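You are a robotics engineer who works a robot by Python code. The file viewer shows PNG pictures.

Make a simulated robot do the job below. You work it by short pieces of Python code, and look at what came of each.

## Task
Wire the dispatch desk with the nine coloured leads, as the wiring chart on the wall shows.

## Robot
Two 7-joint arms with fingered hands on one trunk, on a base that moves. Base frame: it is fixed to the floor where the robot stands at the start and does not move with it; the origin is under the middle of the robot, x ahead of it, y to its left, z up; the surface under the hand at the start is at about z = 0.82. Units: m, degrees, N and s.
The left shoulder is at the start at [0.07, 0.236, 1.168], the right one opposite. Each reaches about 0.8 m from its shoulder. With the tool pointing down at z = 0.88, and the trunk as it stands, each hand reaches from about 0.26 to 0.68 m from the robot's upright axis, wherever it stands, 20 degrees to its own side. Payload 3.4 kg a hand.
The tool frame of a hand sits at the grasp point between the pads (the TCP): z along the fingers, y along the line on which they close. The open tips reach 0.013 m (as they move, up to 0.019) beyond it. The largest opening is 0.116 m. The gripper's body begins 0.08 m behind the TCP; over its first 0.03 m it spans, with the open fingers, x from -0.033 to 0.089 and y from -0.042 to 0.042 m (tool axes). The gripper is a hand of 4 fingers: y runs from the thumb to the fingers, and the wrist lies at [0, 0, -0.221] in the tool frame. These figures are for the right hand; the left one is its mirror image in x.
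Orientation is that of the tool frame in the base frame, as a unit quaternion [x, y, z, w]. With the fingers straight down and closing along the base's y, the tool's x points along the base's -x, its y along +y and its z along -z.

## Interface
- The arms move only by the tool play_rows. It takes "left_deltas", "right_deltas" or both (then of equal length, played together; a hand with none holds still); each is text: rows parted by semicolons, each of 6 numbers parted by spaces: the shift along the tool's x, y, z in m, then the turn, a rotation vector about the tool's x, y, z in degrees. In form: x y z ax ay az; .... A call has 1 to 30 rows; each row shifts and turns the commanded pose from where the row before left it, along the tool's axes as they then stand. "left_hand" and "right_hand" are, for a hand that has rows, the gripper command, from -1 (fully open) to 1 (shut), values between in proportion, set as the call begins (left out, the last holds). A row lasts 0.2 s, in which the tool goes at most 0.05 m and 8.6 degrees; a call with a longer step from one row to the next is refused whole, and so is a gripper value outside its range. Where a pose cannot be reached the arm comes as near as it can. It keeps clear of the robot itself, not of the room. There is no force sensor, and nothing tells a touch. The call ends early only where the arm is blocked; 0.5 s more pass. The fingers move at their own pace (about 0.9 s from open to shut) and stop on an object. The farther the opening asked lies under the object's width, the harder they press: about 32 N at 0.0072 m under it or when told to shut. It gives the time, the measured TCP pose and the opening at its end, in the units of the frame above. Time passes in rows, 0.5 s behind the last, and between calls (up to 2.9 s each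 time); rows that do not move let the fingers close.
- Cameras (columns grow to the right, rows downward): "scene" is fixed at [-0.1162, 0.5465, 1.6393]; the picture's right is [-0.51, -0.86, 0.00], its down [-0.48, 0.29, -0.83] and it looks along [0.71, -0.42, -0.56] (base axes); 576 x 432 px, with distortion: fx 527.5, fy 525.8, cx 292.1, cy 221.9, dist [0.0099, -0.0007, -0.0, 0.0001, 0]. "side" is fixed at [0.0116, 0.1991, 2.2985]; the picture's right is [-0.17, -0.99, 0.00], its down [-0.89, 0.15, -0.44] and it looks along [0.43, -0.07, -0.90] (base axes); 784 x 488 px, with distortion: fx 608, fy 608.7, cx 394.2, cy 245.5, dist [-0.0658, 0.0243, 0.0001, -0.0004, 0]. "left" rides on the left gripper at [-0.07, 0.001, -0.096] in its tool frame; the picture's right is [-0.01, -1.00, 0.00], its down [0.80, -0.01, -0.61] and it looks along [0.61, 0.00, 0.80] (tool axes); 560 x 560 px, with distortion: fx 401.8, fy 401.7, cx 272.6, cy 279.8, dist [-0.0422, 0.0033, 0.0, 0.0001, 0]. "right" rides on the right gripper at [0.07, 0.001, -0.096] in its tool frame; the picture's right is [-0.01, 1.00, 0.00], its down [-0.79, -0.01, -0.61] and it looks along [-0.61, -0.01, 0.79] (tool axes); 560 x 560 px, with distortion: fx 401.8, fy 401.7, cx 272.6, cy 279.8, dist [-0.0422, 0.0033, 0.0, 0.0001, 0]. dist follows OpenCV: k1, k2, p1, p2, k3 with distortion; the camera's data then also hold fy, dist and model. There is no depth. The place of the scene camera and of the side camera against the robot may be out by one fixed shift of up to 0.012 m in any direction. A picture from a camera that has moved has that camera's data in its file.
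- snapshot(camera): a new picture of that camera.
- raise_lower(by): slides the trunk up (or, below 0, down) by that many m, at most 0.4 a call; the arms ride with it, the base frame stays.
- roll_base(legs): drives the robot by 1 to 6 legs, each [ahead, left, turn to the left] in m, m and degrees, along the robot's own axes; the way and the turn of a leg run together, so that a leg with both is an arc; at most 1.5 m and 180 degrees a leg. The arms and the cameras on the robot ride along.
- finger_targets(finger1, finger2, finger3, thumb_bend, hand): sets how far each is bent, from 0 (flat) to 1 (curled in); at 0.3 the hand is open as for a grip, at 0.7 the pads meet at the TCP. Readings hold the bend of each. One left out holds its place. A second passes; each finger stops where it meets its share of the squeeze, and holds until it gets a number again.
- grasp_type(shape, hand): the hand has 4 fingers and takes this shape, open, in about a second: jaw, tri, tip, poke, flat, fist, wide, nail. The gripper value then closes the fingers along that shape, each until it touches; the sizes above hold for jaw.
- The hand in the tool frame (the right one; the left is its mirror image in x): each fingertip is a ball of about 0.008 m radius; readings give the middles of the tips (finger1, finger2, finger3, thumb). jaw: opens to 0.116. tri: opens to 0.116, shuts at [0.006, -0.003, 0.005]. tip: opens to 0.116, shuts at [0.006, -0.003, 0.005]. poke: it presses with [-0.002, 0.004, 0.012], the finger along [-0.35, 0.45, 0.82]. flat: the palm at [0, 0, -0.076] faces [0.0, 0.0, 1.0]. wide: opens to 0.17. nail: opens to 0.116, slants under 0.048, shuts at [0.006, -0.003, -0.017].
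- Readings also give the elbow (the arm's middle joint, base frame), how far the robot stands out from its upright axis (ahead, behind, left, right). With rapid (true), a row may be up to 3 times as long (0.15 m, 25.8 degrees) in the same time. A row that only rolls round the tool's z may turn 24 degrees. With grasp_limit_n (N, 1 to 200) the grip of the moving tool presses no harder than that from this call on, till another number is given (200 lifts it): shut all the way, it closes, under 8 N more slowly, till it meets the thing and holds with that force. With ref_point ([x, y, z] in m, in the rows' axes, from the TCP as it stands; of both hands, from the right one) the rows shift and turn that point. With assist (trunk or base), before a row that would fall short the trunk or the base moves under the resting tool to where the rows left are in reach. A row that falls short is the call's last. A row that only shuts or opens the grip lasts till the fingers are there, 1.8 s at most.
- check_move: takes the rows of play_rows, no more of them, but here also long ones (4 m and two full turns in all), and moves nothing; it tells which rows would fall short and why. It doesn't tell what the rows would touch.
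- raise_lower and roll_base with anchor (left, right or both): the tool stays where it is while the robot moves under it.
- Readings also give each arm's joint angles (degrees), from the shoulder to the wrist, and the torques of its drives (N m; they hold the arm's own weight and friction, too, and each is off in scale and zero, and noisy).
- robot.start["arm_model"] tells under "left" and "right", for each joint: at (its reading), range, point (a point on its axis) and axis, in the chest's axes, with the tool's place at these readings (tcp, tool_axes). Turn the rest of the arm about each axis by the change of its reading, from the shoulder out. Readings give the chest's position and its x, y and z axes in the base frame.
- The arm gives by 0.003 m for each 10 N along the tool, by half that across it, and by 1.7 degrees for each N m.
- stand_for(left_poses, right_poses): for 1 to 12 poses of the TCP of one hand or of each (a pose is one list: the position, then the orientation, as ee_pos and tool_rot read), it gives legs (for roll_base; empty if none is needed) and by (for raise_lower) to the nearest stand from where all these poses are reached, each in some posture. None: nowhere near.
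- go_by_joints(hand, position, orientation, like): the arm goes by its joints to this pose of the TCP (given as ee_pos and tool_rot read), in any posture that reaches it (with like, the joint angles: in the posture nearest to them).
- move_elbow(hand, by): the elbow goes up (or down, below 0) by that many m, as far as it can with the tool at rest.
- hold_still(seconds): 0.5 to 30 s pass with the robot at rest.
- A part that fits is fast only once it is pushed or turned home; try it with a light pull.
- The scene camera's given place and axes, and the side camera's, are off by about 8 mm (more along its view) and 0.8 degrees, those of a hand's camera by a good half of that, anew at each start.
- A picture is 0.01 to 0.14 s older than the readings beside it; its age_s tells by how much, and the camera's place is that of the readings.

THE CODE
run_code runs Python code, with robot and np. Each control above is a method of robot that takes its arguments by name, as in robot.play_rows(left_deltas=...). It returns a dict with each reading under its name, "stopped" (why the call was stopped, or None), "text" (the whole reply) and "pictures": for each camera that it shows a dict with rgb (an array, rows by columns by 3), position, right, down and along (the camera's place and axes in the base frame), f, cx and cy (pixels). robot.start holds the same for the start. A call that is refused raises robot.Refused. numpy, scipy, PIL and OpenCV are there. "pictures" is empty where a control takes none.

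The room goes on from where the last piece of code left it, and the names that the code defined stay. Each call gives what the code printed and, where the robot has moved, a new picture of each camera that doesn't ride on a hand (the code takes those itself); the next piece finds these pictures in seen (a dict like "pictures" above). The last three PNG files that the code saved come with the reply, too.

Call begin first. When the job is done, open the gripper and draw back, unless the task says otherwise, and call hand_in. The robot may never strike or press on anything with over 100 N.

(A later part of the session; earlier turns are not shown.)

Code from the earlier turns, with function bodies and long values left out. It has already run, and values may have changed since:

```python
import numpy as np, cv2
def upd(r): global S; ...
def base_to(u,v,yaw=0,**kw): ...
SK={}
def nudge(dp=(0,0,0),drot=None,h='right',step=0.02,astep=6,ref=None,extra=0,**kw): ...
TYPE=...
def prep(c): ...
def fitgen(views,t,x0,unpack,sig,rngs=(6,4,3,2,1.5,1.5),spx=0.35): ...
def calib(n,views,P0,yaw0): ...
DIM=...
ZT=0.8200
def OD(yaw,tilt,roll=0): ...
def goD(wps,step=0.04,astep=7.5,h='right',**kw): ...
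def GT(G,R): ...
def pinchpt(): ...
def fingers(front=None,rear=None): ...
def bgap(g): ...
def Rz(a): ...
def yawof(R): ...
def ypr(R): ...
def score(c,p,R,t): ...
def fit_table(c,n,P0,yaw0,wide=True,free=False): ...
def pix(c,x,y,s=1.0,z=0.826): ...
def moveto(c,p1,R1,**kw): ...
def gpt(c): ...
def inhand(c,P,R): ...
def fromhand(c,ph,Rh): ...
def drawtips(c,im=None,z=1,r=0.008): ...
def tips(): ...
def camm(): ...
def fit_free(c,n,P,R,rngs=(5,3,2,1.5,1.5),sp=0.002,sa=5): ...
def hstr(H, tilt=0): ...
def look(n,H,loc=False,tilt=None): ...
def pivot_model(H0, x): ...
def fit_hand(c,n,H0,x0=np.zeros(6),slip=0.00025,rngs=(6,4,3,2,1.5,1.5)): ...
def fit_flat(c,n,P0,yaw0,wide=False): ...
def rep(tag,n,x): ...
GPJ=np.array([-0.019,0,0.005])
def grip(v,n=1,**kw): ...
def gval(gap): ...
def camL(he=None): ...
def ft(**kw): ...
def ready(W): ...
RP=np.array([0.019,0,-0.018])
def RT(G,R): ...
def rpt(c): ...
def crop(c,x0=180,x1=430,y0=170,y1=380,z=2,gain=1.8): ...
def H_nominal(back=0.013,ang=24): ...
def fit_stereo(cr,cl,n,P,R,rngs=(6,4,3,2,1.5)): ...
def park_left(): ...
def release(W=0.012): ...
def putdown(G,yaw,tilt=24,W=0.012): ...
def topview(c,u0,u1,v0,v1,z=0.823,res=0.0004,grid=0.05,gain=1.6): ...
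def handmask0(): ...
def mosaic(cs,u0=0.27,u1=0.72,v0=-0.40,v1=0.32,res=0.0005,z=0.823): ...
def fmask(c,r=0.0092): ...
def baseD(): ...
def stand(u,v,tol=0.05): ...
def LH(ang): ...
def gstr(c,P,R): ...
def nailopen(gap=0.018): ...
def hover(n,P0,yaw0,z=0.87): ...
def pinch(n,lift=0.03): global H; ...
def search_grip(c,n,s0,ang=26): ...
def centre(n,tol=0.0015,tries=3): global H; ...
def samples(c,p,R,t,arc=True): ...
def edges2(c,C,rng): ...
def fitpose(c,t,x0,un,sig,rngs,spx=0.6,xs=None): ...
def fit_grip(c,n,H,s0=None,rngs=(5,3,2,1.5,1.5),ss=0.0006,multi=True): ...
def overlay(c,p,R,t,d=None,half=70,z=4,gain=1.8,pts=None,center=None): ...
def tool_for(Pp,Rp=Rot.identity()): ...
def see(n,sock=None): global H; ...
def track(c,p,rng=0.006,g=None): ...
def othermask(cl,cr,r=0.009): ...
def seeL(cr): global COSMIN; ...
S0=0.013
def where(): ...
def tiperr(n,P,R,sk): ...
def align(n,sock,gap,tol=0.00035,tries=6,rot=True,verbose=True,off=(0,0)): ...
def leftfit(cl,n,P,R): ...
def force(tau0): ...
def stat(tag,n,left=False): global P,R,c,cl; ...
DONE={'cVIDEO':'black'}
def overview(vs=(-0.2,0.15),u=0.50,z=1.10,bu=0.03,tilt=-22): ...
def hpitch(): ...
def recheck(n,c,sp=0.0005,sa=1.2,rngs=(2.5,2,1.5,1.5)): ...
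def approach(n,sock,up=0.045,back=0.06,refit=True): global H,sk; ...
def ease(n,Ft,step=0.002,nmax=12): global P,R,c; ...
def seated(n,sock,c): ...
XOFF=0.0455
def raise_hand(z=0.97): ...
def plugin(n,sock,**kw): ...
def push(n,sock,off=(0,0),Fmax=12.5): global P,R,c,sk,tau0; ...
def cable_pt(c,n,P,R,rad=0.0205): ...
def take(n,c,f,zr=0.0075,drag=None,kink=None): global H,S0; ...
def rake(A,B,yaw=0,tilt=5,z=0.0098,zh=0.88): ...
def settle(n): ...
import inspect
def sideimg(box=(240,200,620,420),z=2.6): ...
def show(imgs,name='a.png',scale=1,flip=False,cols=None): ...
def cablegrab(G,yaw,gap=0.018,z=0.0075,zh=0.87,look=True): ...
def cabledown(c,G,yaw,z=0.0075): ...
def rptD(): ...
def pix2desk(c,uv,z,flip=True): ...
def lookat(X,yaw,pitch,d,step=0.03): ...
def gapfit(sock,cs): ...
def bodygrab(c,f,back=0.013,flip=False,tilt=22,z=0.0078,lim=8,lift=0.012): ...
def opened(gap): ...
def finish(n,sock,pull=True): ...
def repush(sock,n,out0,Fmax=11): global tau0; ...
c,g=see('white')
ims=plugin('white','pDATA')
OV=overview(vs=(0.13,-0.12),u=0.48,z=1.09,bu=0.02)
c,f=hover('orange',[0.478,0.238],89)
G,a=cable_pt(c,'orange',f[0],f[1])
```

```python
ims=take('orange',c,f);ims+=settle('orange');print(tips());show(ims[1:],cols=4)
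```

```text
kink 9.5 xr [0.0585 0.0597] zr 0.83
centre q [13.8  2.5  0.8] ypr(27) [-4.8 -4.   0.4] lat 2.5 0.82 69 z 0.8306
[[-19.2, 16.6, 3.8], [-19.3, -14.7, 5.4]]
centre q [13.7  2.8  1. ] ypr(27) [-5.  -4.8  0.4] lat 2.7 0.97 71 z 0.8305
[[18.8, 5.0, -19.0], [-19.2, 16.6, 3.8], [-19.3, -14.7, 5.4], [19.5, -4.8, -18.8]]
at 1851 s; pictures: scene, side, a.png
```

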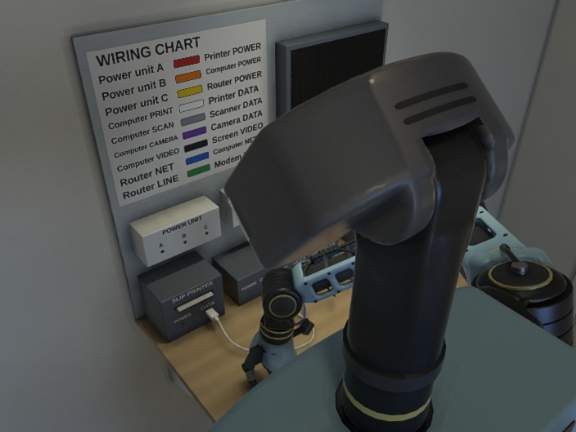

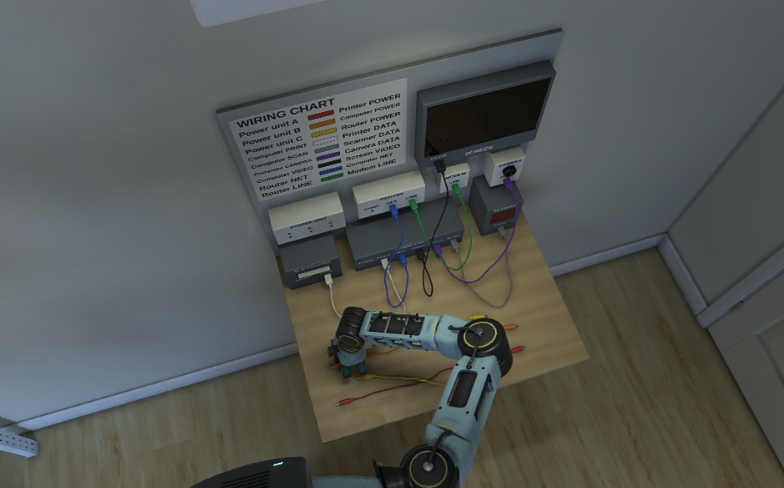

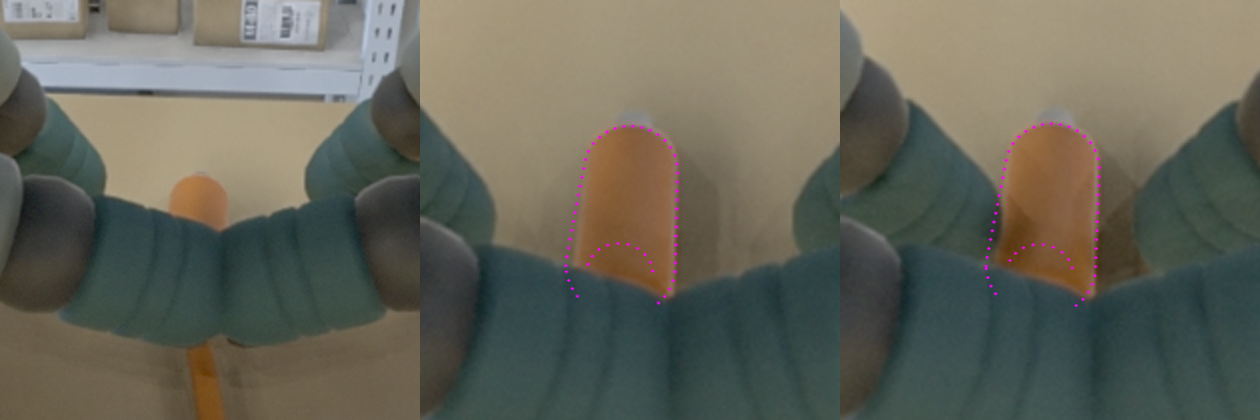

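```python
c0=camm();nudge((0,0,0.015),step=0.008);c1=camm()
show([c0['rgb'][::-1,::-1],c1['rgb'][::-1,::-1]],scale=1.6)
```

```text
at 1852 s; pictures: scene, side, a.png
```

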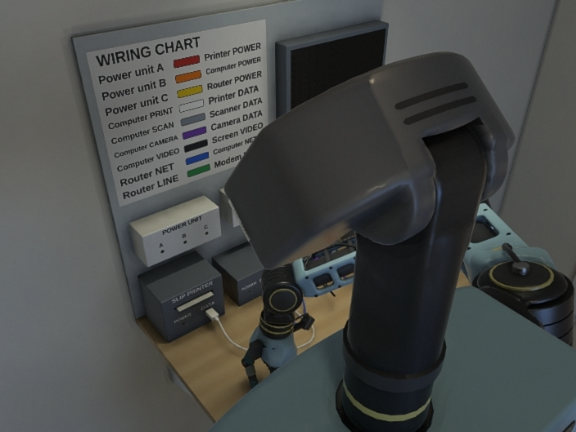

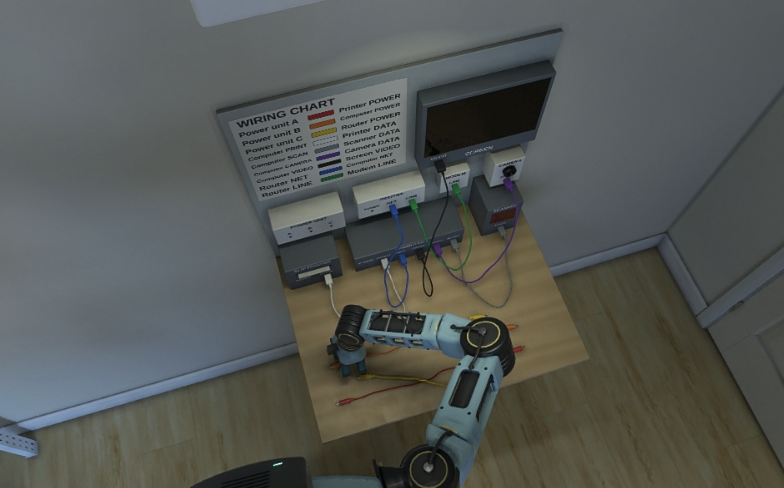

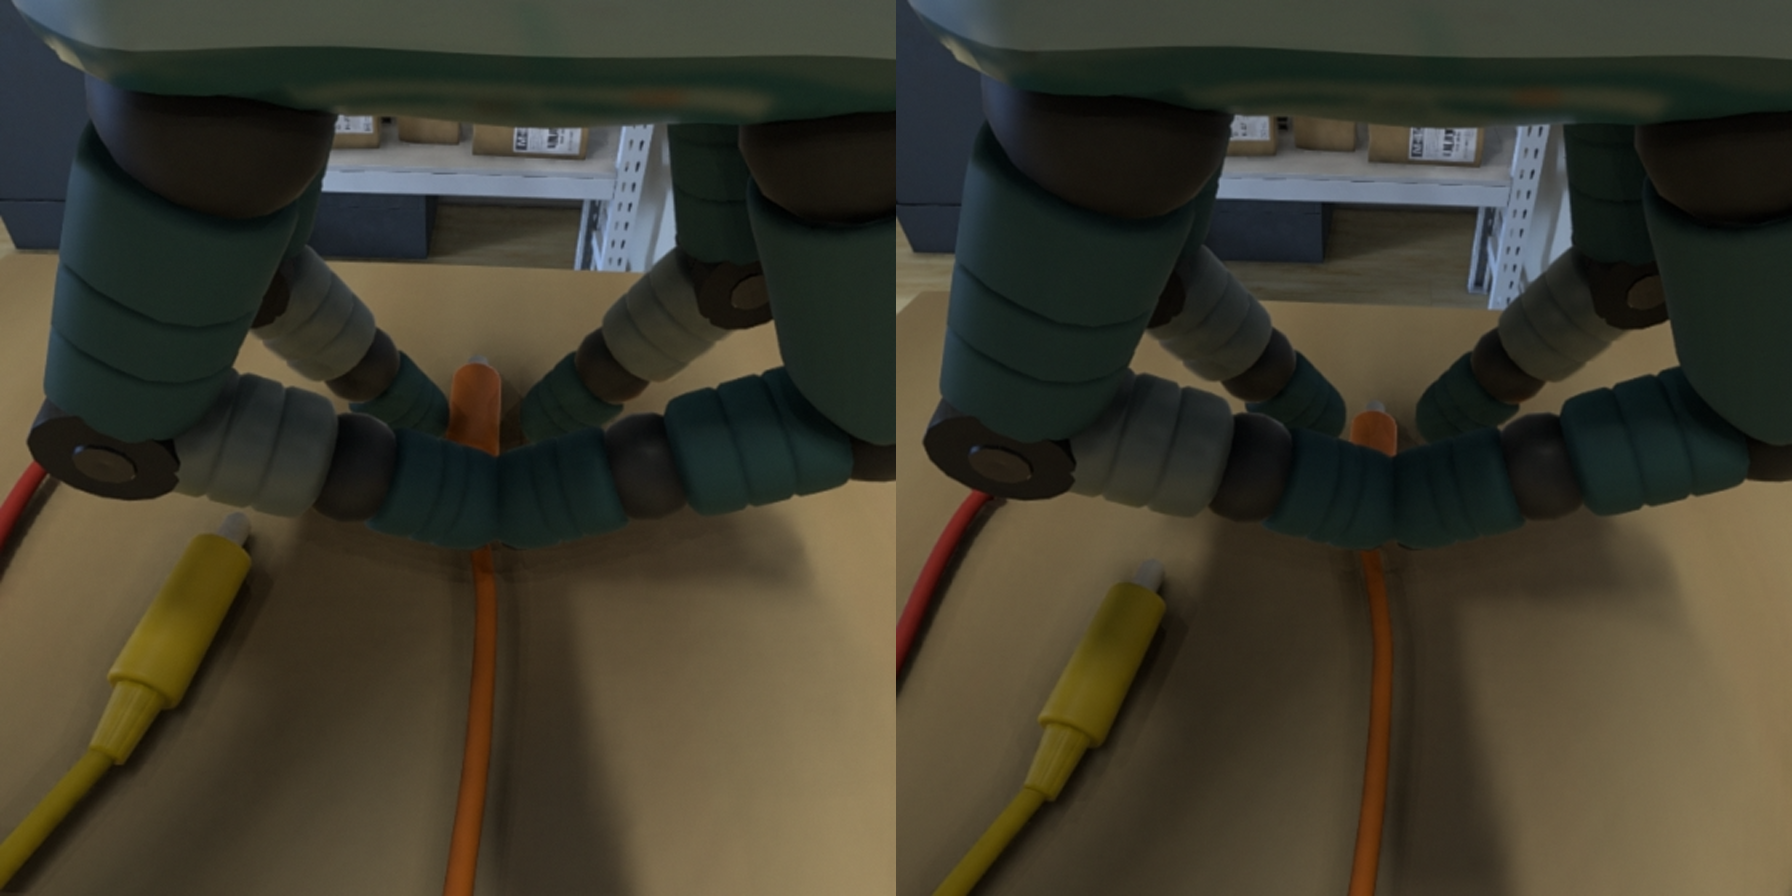

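```python
nudge((0,0,0.02))
c,f=hover('orange',[0.477,0.237],90)
P,R=f[:2];G,a=cable_pt(c,'orange',P,R,rad=0.018);print(G,a)
d=P+R.apply([-0.014,0,0])-G;yaw=np.degrees(np.arctan2(d[1],d[0]))
nailopen(0.014)
moveto(c,*RT([G[0],G[1],ZT+0.03],OD(yaw,20)),step=0.012);c=camm()
moveto(c,*RT([G[0],G[1],ZT+0.0075],OD(yaw,20)),step=0.008);c0=camm();print(rpt(c0)-G,tips())
grip(1,n=3,grasp_limit_n=8);c1=camm();print(rpt(c1)-G,tips())
nudge((0,0,0.012),step=0.004);c2=camm();print(rpt(c2)-G,tips())
show([crop(x,220,400,200,400,z=3.3) for x in (c0,c1,c2)])
```

```text
hover [0.4747 0.2369 0.826 ] 89.5 inl 1.0 q [69.8, 55.0, -99.3, 103.5, 88.6, -51.6, -136.0]
[0.4781 0.1813 0.8259] 12.5
[0.0005 0.001  0.0037] [[18.5, 13.6, -17.7], [-18.6, 14.9, -16.7], [-19.2, -15.5, -16.6], [19.1, -15.2, -18.1]]
[-0.0004  0.0008  0.0033] [[19.1, 6.7, -19.2], [-18.8, 6.3, -16.7], [-19.2, -6.4, -16.7], [18.6, -5.2, -19.2]]
[-0.0007  0.0002  0.0117] [[19.3, 6.5, -18.6], [-18.8, 6.3, -16.7], [-19.2, -6.4, -16.7], [18.9, -6.6, -18.3]]
at 1863 s; pictures: scene, side, a.png
```

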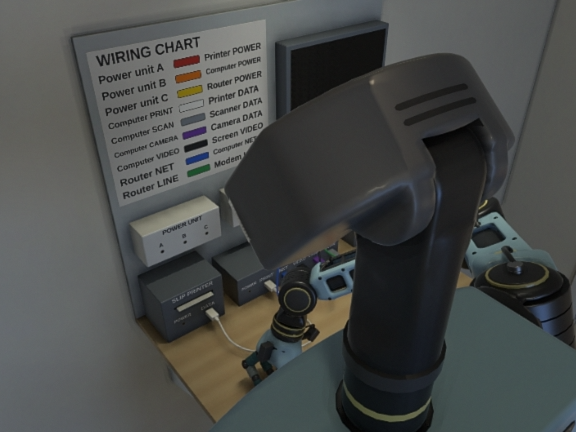

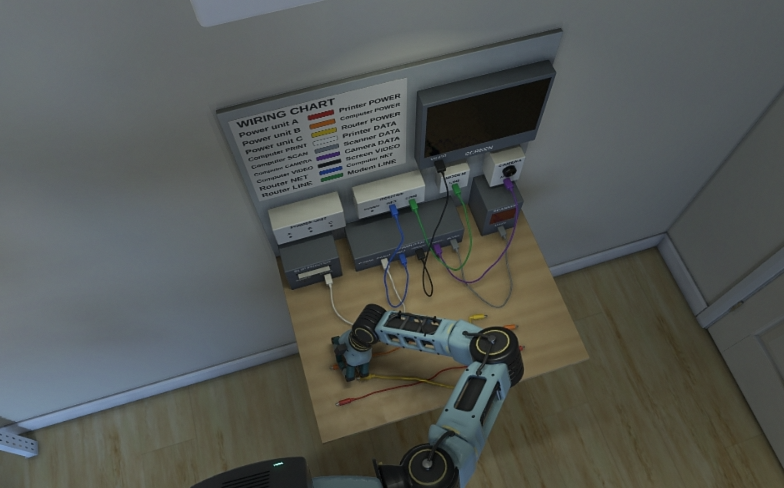

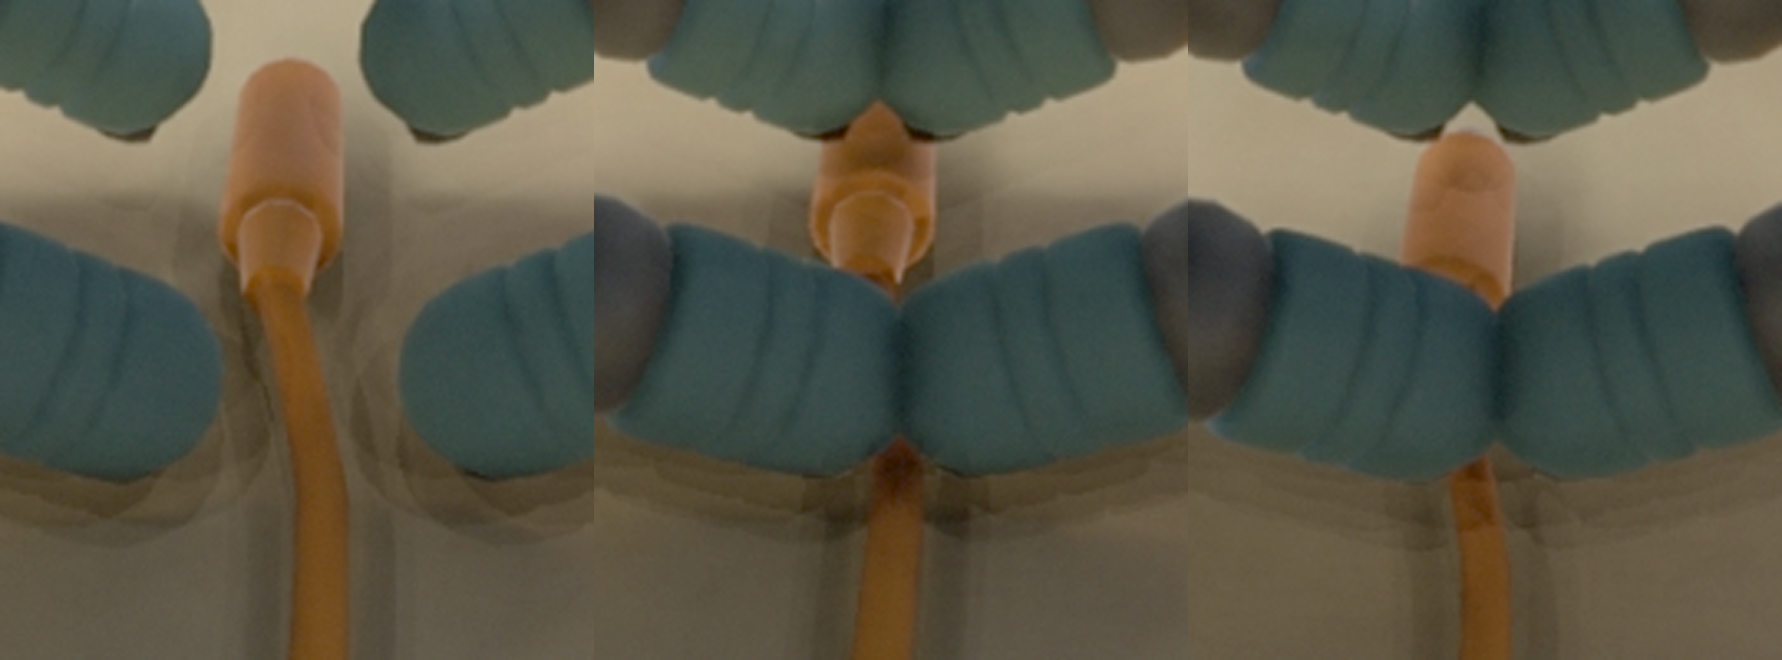

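```python
def takebar1(n,c,f,gap=0.022,hold=0.0075,back=0.020):
    """front nails on the body, rock back on the rear pair so that the cable rises between them"""
    global YAWB
    P,R=f[:2];G,a=cable_pt(c,n,P,R);Fp=P+R.apply([-back,0,0]);d=Fp-G;yaw=np.degrees(np.arctan2(d[1],d[0]));yaw=yawof(R)+(yaw-yawof(R)+180)%360-180
    YAWB=yaw;nailopen(gap);c=camm();Rr=OD(yaw,1);Gr=Fp+Rz(yaw).apply([-0.038,0,0])
    moveto(c,*RT([Gr[0],Gr[1],ZT+0.03],Rr),step=0.012);c=camm()
    moveto(c,*RT([Gr[0],Gr[1],ZT+0.008],Rr),step=0.008);c0=camm();e=Rz(yaw).inv().apply(rpt(c0)-Gr);print('kink',a,'rear err',e.round(4),rpt(c0)[2].round(4))
    grip(gval(hold),n=3,grasp_limit_n=10);c1=camm();print(tips())
    p1=rpt(c1)+[0,0,0.0025];moveto(c1,*RT(p1,OD(yaw,20)),step=0.005);c2=camm();print(tips(),rpt(c2)[2].round(4))
    return [crop(x,210,410,170,420,z=2.6) for x in (c0,c1,c2)],e[0]
nailopen(0.018);nudge((0,0,0.03))
c,f=hover('orange',[0.475,0.237],90)
ims,ex=takebar1('orange',c,f);show(ims)
```

```text
hover [0.4735 0.2389 0.826 ] 88.4 inl 0.99 q [70.4, 54.9, -100.0, 103.6, 88.6, -51.6, -136.2]
kink 14.0 rear err [-0.0005 -0.0003  0.0041] 0.83
[[19.2, 7.4, -19.8], [-19.7, 11.8, -17.8], [-18.0, -11.2, -18.1], [19.1, -9.4, -18.4]]
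[[18.8, 12.2, -18.2], [-18.4, 12.0, -16.7], [-18.6, -11.8, -17.2], [19.0, -12.2, -17.4]] 0.8319
at 1873 s; pictures: scene, side, a.png
```

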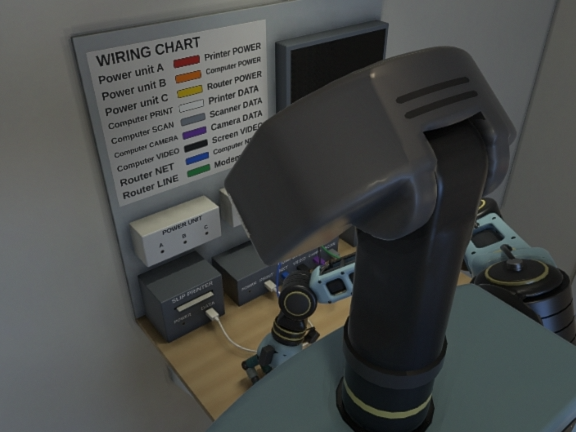

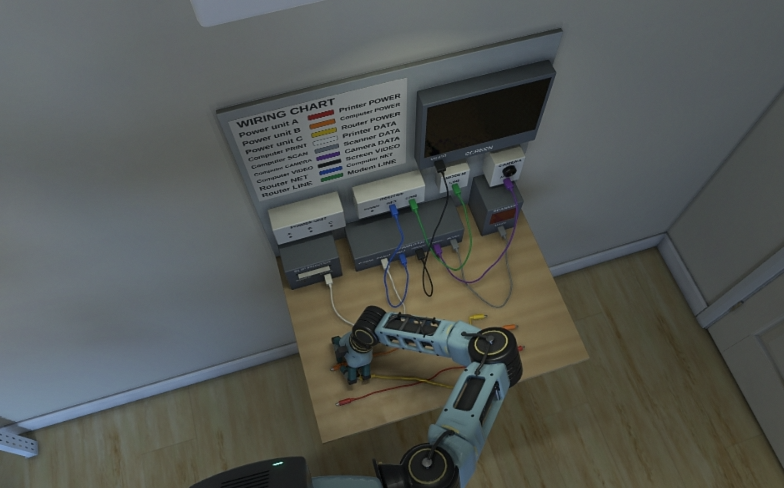

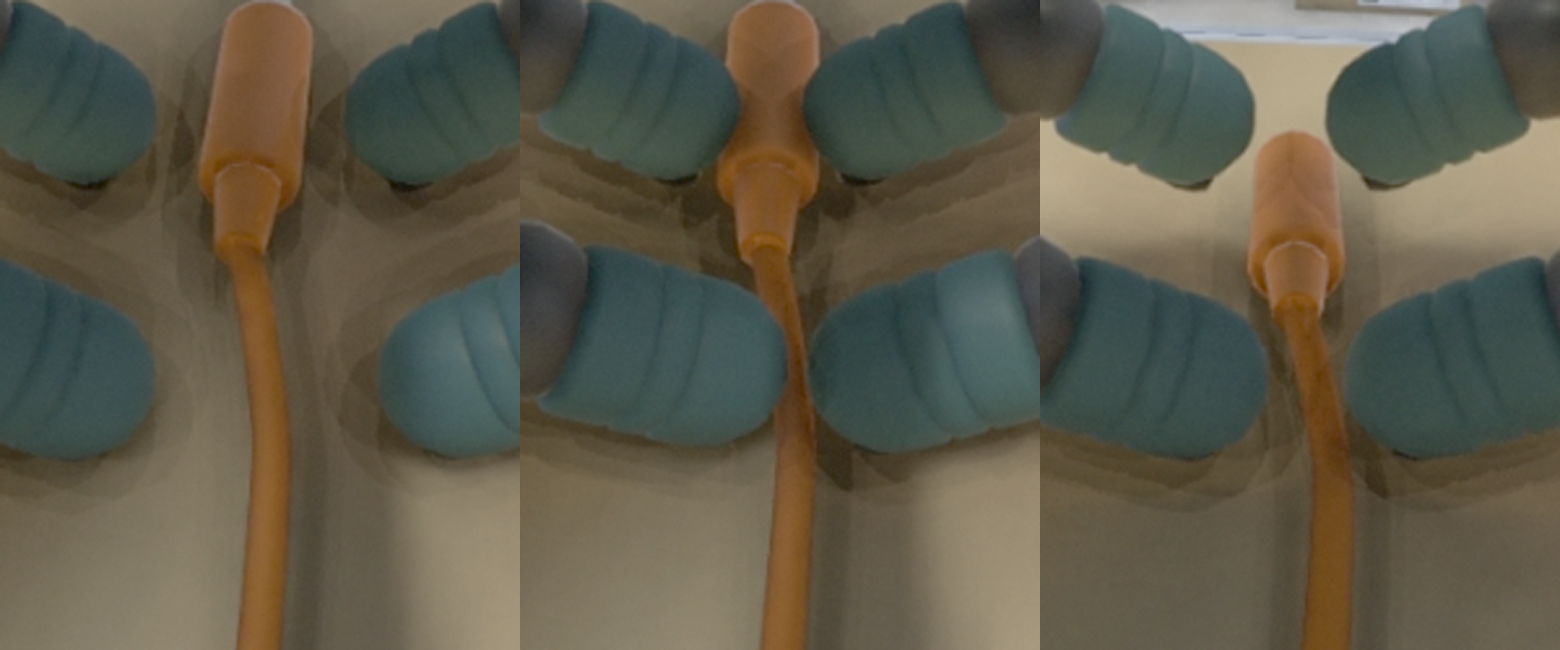

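```python
nailopen(0.018);nudge((0,0,0.03))
c,f=hover('orange',[0.4735,0.239],88)
P,R=f[:2];G,a=cable_pt(c,'orange',P,R,rad=0.019);print(G,a)
d=P+R.apply([-0.014,0,0])-G;yaw=np.degrees(np.arctan2(d[1],d[0]))
nailopen(0.014)
moveto(c,*RT([G[0],G[1],ZT+0.03],OD(yaw,20)),step=0.012);c=camm()
moveto(c,*RT([G[0],G[1],ZT+0.0075],OD(yaw,20)),step=0.008);c0=camm();print(rpt(c0)-G,tips())
grip(1,n=3,grasp_limit_n=200);c1=camm();print(rpt(c1)-G,tips())
nudge((0,0,0.014),step=0.004);c2=camm();print(rpt(c2)-G,tips())
show([crop(x,220,400,200,400,z=3.3) for x in (c0,c1,c2)])
```

```text
hover [0.4727 0.2373 0.826 ] 92.8 inl 0.98 q [71.4, 55.5, -101.4, 105.4, 87.2, -50.2, -132.0]
[0.4787 0.1808 0.8259] 9.5
[-0.0003  0.0009  0.0032] [[18.8, 14.3, -17.5], [-18.6, 15.0, -16.4], [-19.2, -15.3, -16.6], [19.3, -15.3, -18.6]]
[0.0001 0.0002 0.0032] [[18.8, 5.4, -19.0], [-19.0, 5.1, -19.6], [-18.8, -4.5, -18.8], [18.6, -5.4, -19.0]]
[-0.0007 -0.0005  0.0158] [[19.1, 6.2, -17.6], [-19.0, 5.2, -18.3], [-19.2, -4.8, -18.2], [18.8, -5.9, -17.2]]
at 1884 s; pictures: scene, side, a.png
```

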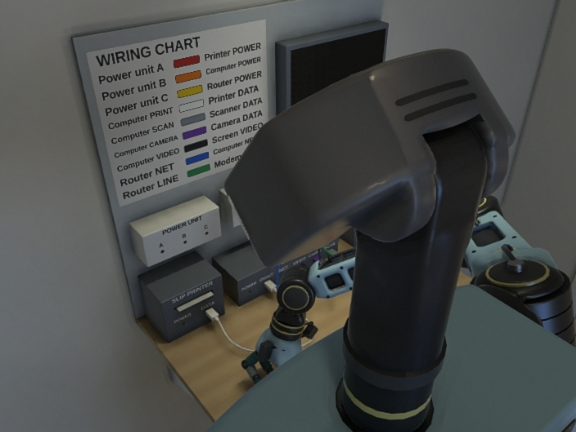

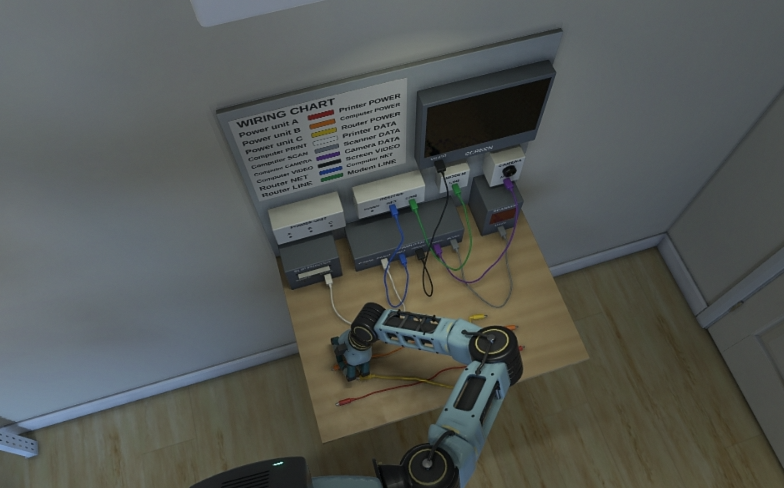

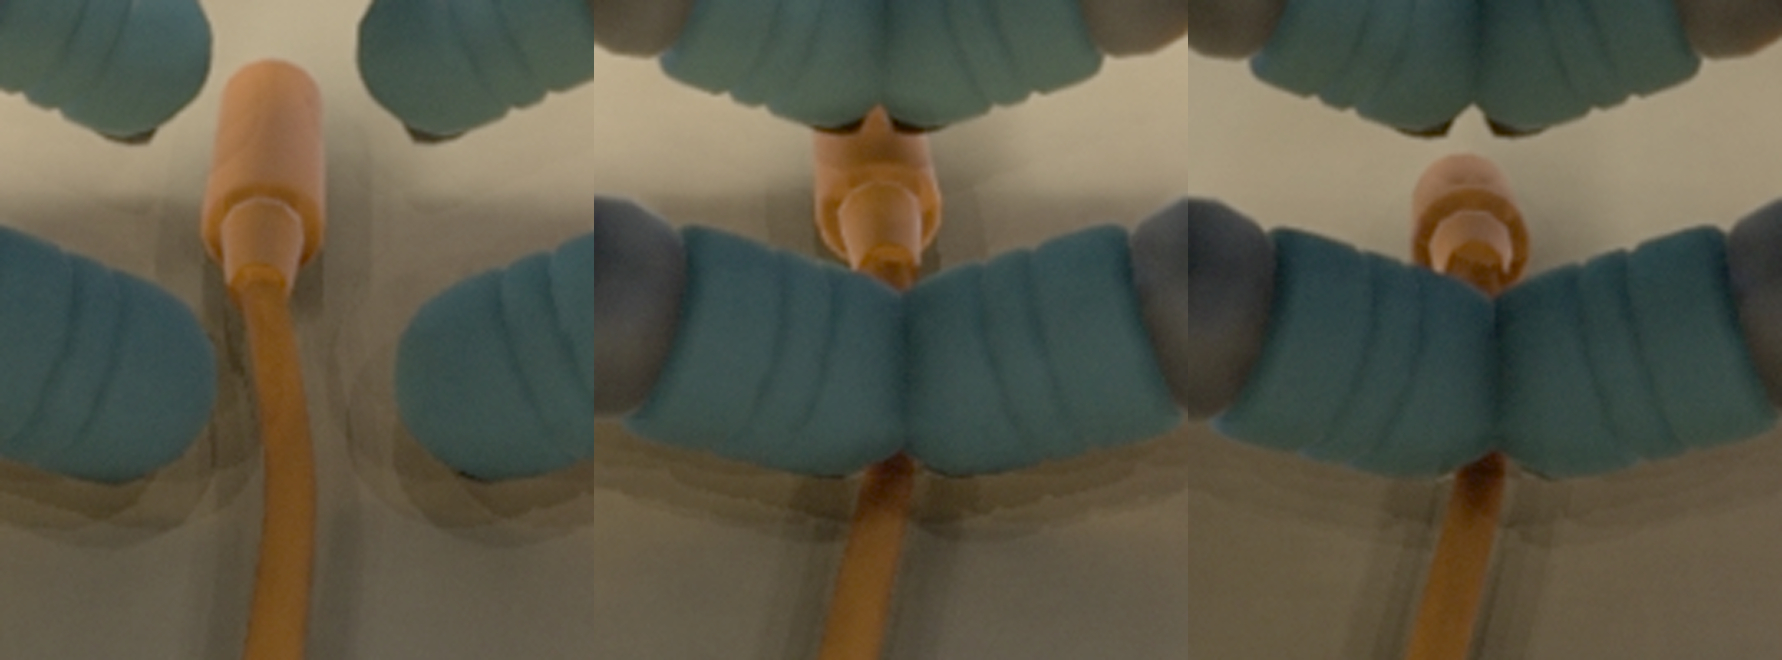

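```python
def straddle(n,yaw,xr,op=0.022,zf=0.0098,tilt=9):
    global S0
    W=DIM[TYPE[n]][1]/1000
    ft(finger2=0.45,finger3=0.45);b=bgap(W+op);ft(finger2=b,finger3=b)
    c=camm();ims=[crop(c,200,410,170,380)];R9=OD(yaw,tilt)
    p1=rpt(c)-R9.apply(RP);p1[2]+=ZT+zf-(p1+R9.apply(GPJ))[2]
    moveto(c,p1,R9,step=0.006);S0=xr-XOFF
    return ims+centre(n,tries=1)
nudge((0,0,0.005))
ims=straddle('orange',yaw,0.057,op=0.016);ims+=settle('orange');print(tips());show(ims)
```

```text
centre q [11.5 -1.   0.6] ypr(27) [ 0.   0.3 -0. ] lat -1.0 0.98 93 z 0.8306
[[-19.1, 15.9, 4.6], [-18.7, -15.9, 5.0]]
centre q [11.5 -1.   0.7] ypr(27) [-0.1  0.3  0. ] lat -1.0 0.96 79 z 0.8306
[[19.1, 6.2, -17.6], [-19.1, 15.9, 4.6], [-18.7, -15.9, 5.0], [18.8, -5.9, -17.2]]
at 1889 s; pictures: scene, side, a.png
```

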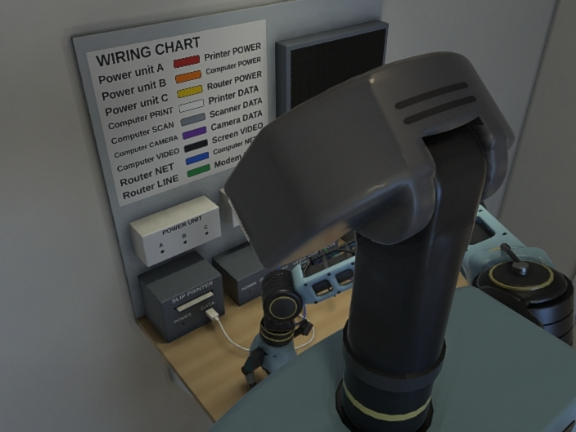

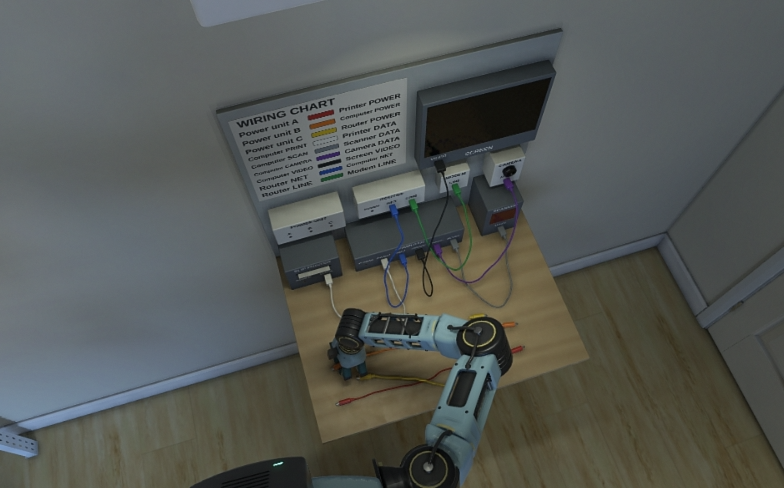

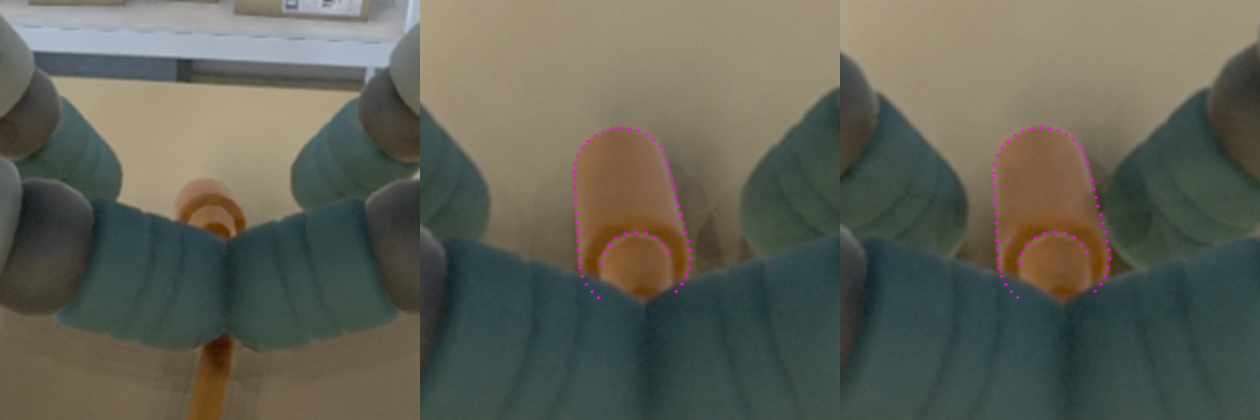

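```python
ims=pinch('orange')
for k in range(2):
    upd(robot.hold_still(seconds=3));c,g=see('orange');print(gstr(c,*g[:2]),round(g[2]['inl'],2),tips());ims.append(overlay(c,*g[:2],'bar',half=70,z=3))
show(ims)
```

```text
held q [11.5  0.5  0.1] ypr(27) [1.8 0.3 0. ] 0.97 31 [[19.1, 6.2, -17.6], [-18.9, 11.4, 4.9], [-19.1, -10.4, 5.0], [18.8, -5.9, -17.2]]
q [11.5  0.4  0.1] ypr(27) [1.9 0.3 0. ] 0.97 [[19.1, 6.2, -17.6], [-18.9, 11.4, 4.9], [-19.1, -10.4, 5.0], [18.8, -5.9, -17.2]]
q [11.5  0.5  0.1] ypr(27) [1.9 0.3 0. ] 0.97 [[19.1, 6.2, -17.6], [-18.9, 11.4, 4.9], [-19.1, -10.4, 5.0], [18.8, -5.9, -17.2]]
at 1897 s; pictures: scene, side, a.png
```

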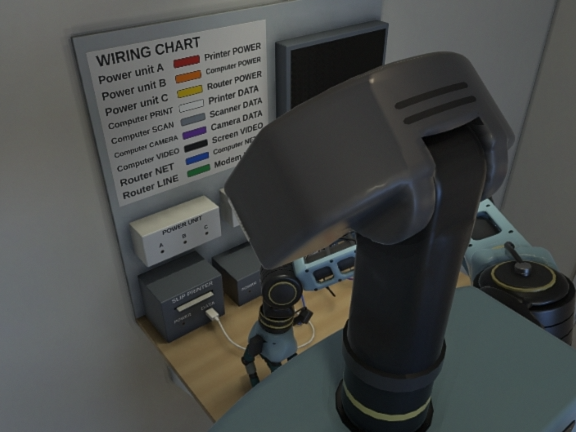

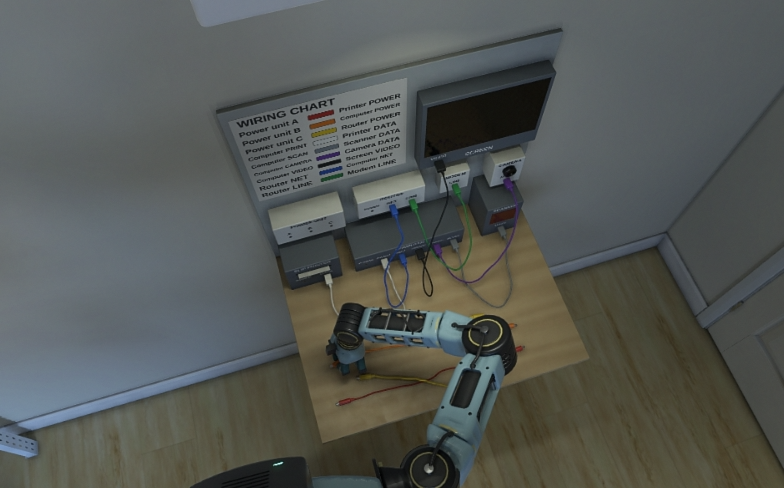

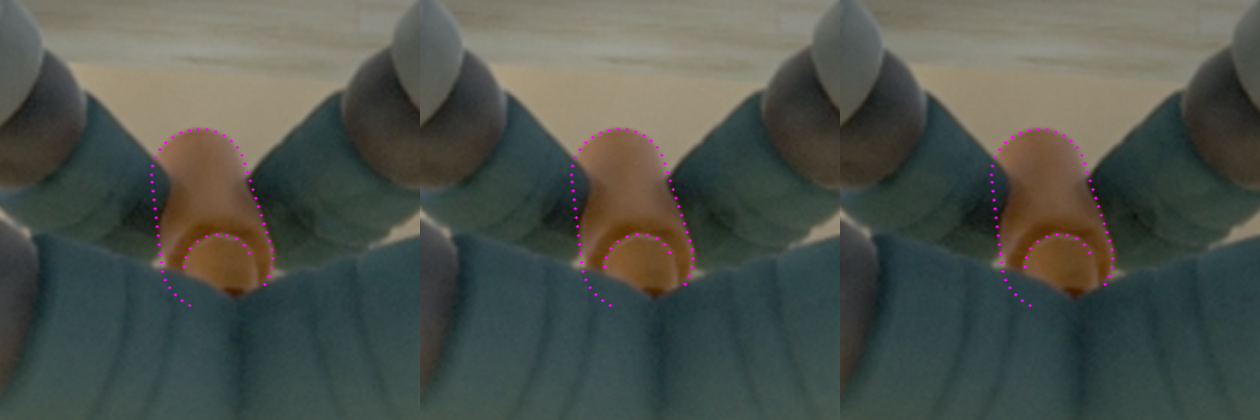

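```python
goD([GT([0.51,0.21,0.95],OD(65,16)),GT([0.58,0.16,0.96],OD(20,24))],step=0.014,astep=5)
base_to(0.17,0.28,anchor='right')
goD([GT([0.645,0.135,0.885],OD(0,27))],step=0.012,astep=5)
c,g=see('orange');print(gstr(c,*g[:2]),g[2]['inl'],g[2]['N'],c['n'])
goD([tool_for(SK['cPOWER']+[-0.045,0.03,0.015])],step=0.01)
a,c,g=approach('orange','cPOWER',up=0.010,back=0.042);show(a+[sideimg((280,220,560,400),2.4)])
```

```text
q [11.5  0.3  0.2] ypr(27) [1.4 0.3 0. ] 0.9555555555555556 43 2
high q [11.5  0.3  0.2] ypr(27) [1.4 0.3 0. ] -> q [11.5  0.2  0.2] ypr(27) [1.6 0.2 0. ] 0.93 42 16 q [67.9, 52.7, -103.4, 114.9, 34.2, -61.9, -7.7]
align 1 n 5 gap 20.5 tip err [ 0.04 -0.35] ang [ 0.  -0.1  0. ]
near dtip [-0.   -0.    0.02] q [11.5  0.2  0.2] ypr(27) [1.6 0.1 0. ] 0.93 42 16
at 1911 s; pictures: scene, side, a.png
```

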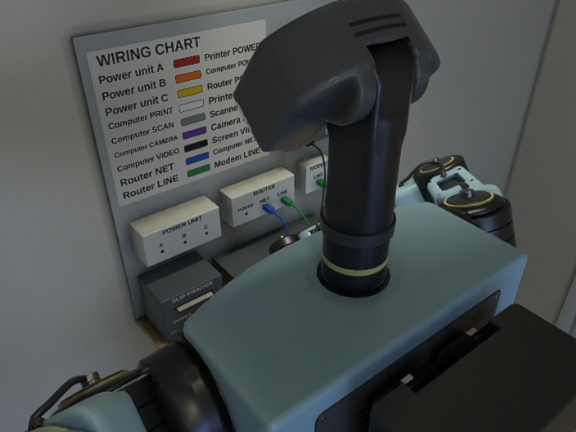

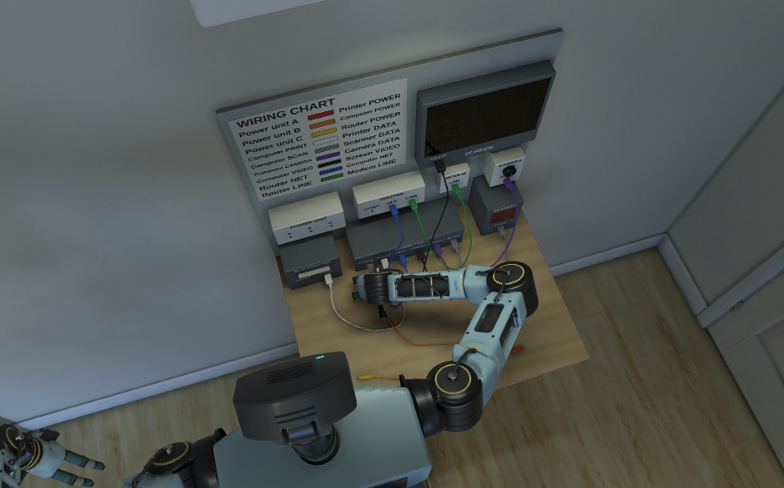

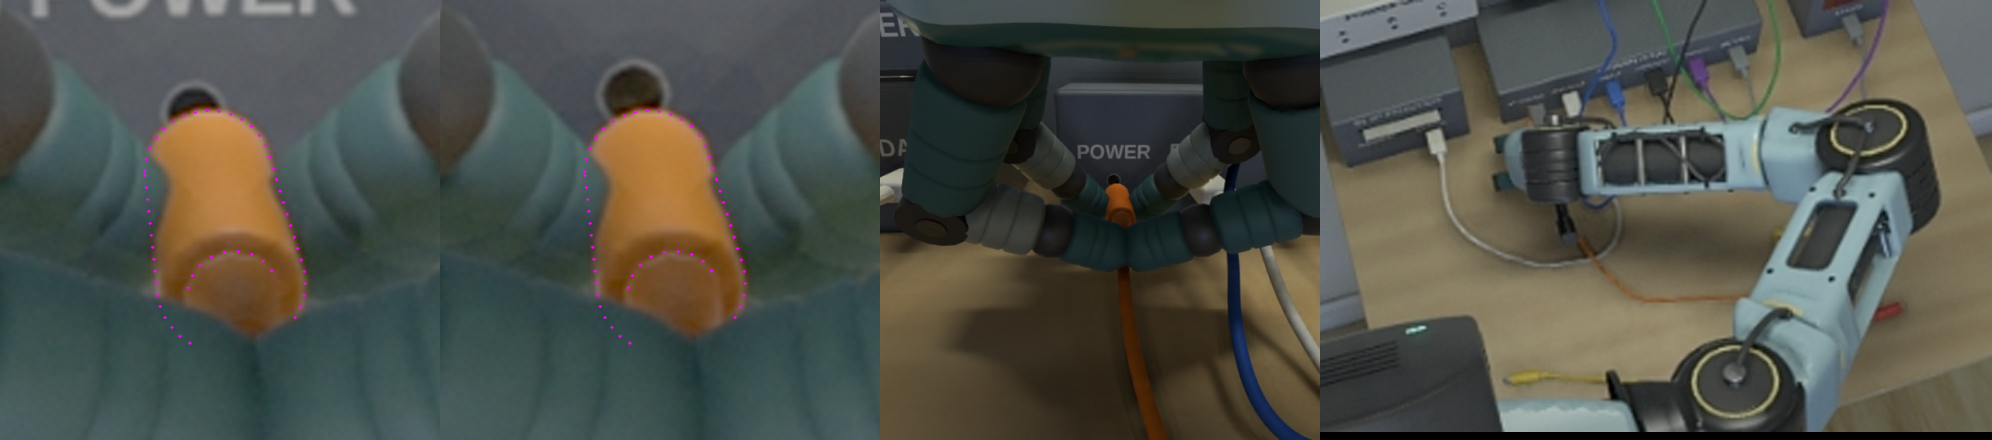

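```python
ims=plugin('orange','cPOWER');print(DONE);show(ims+[sideimg((280,220,560,400),2.4)])
```

```text
align 1 n 5 gap 15.3 tip err [-0.31  0.35] ang [ 0.  -0.2  0. ]
11.5(-0.4,0.5)F-1 10.4(-0.1,0.0)F0 8.8(-0.1,-0.2)F4 8.2(0.2,0.3)F5 7.1(0.1,-0.3)F5 6.5(-0.2,-0.6)F5 5.8(0.1,0.3)F6 5.4(0.1,0.3)F10 2.0(0.1,0.5)F8 SNAP 0.7(0.1,0.5)F9 0.3(0.2,0.5)F9 OK
0.3/F8 0.7/F5 1.1/F2 1.9/F-1 2.3/F-5
pull gave mm 2.0
2.2/F-2 1.9/F1 1.5/F3
cPOWER orange out by mm -1.14 inl 0.54 56 labels 6
{'cVIDEO': 'black', 'cNET': 'blue', 'scanner': 'grey', 'cSCAN': 'grey', 'cCAMERA': 'purple', 'camera': 'purple', 'rNET': 'blue', 'rLINE': 'green', 'modem': 'green', 'video': 'black', 'cPRINT': 'white', 'pDATA': 'white', 'cPOWER': 'orange'}
at 1929 s; pictures: scene, side, a.png
```

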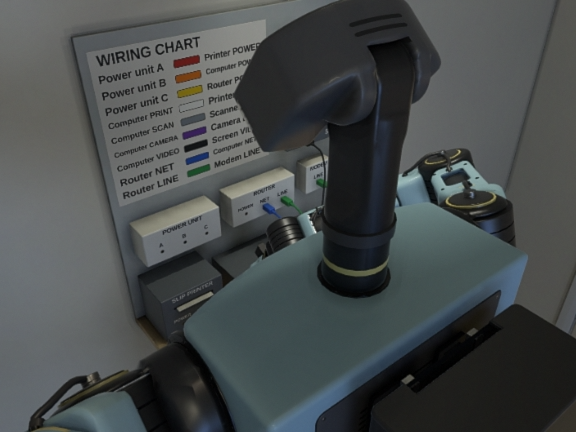

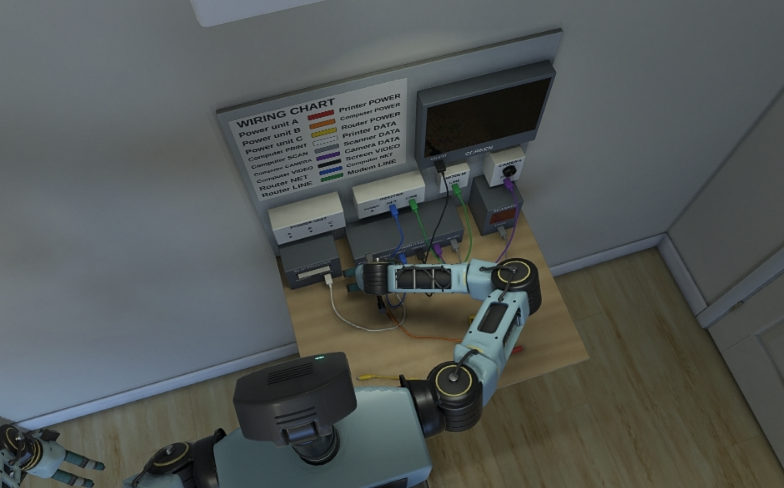

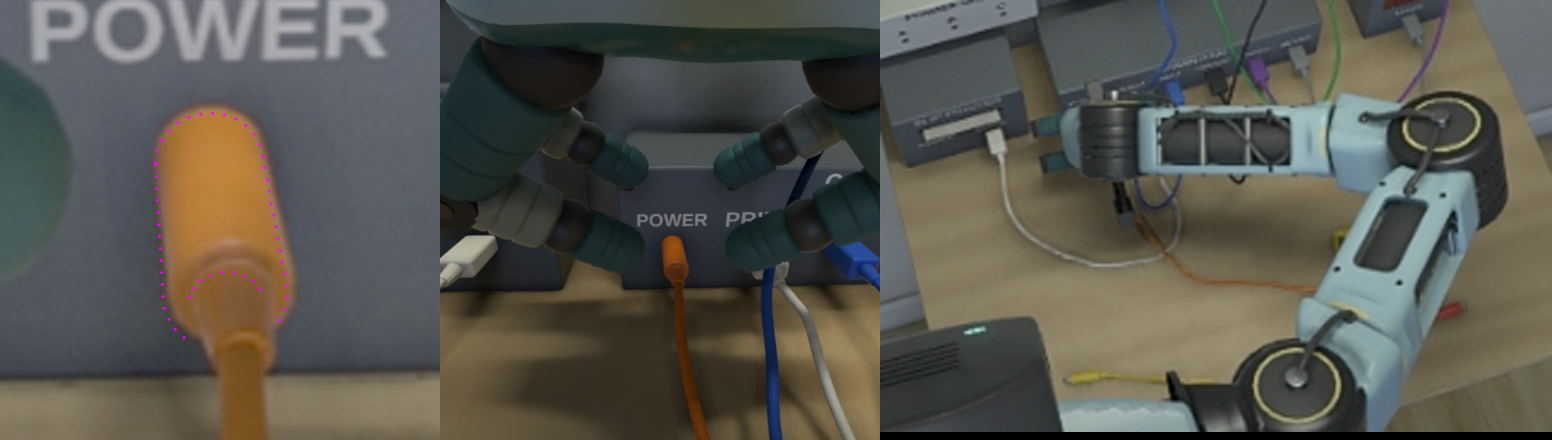

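```python
nudge((-0.04,0.03,0.05));goD([RT([0.54,0.10,1.05],OD(0,15))])
OV=overview(vs=(-0.08,),u=0.46,z=1.08,bu=0.02)
show([mosaic(OV,0.30,0.66,-0.30,0.16,res=0.00037)])
```

```text
at 1938 s; pictures: scene, side, a.png
```

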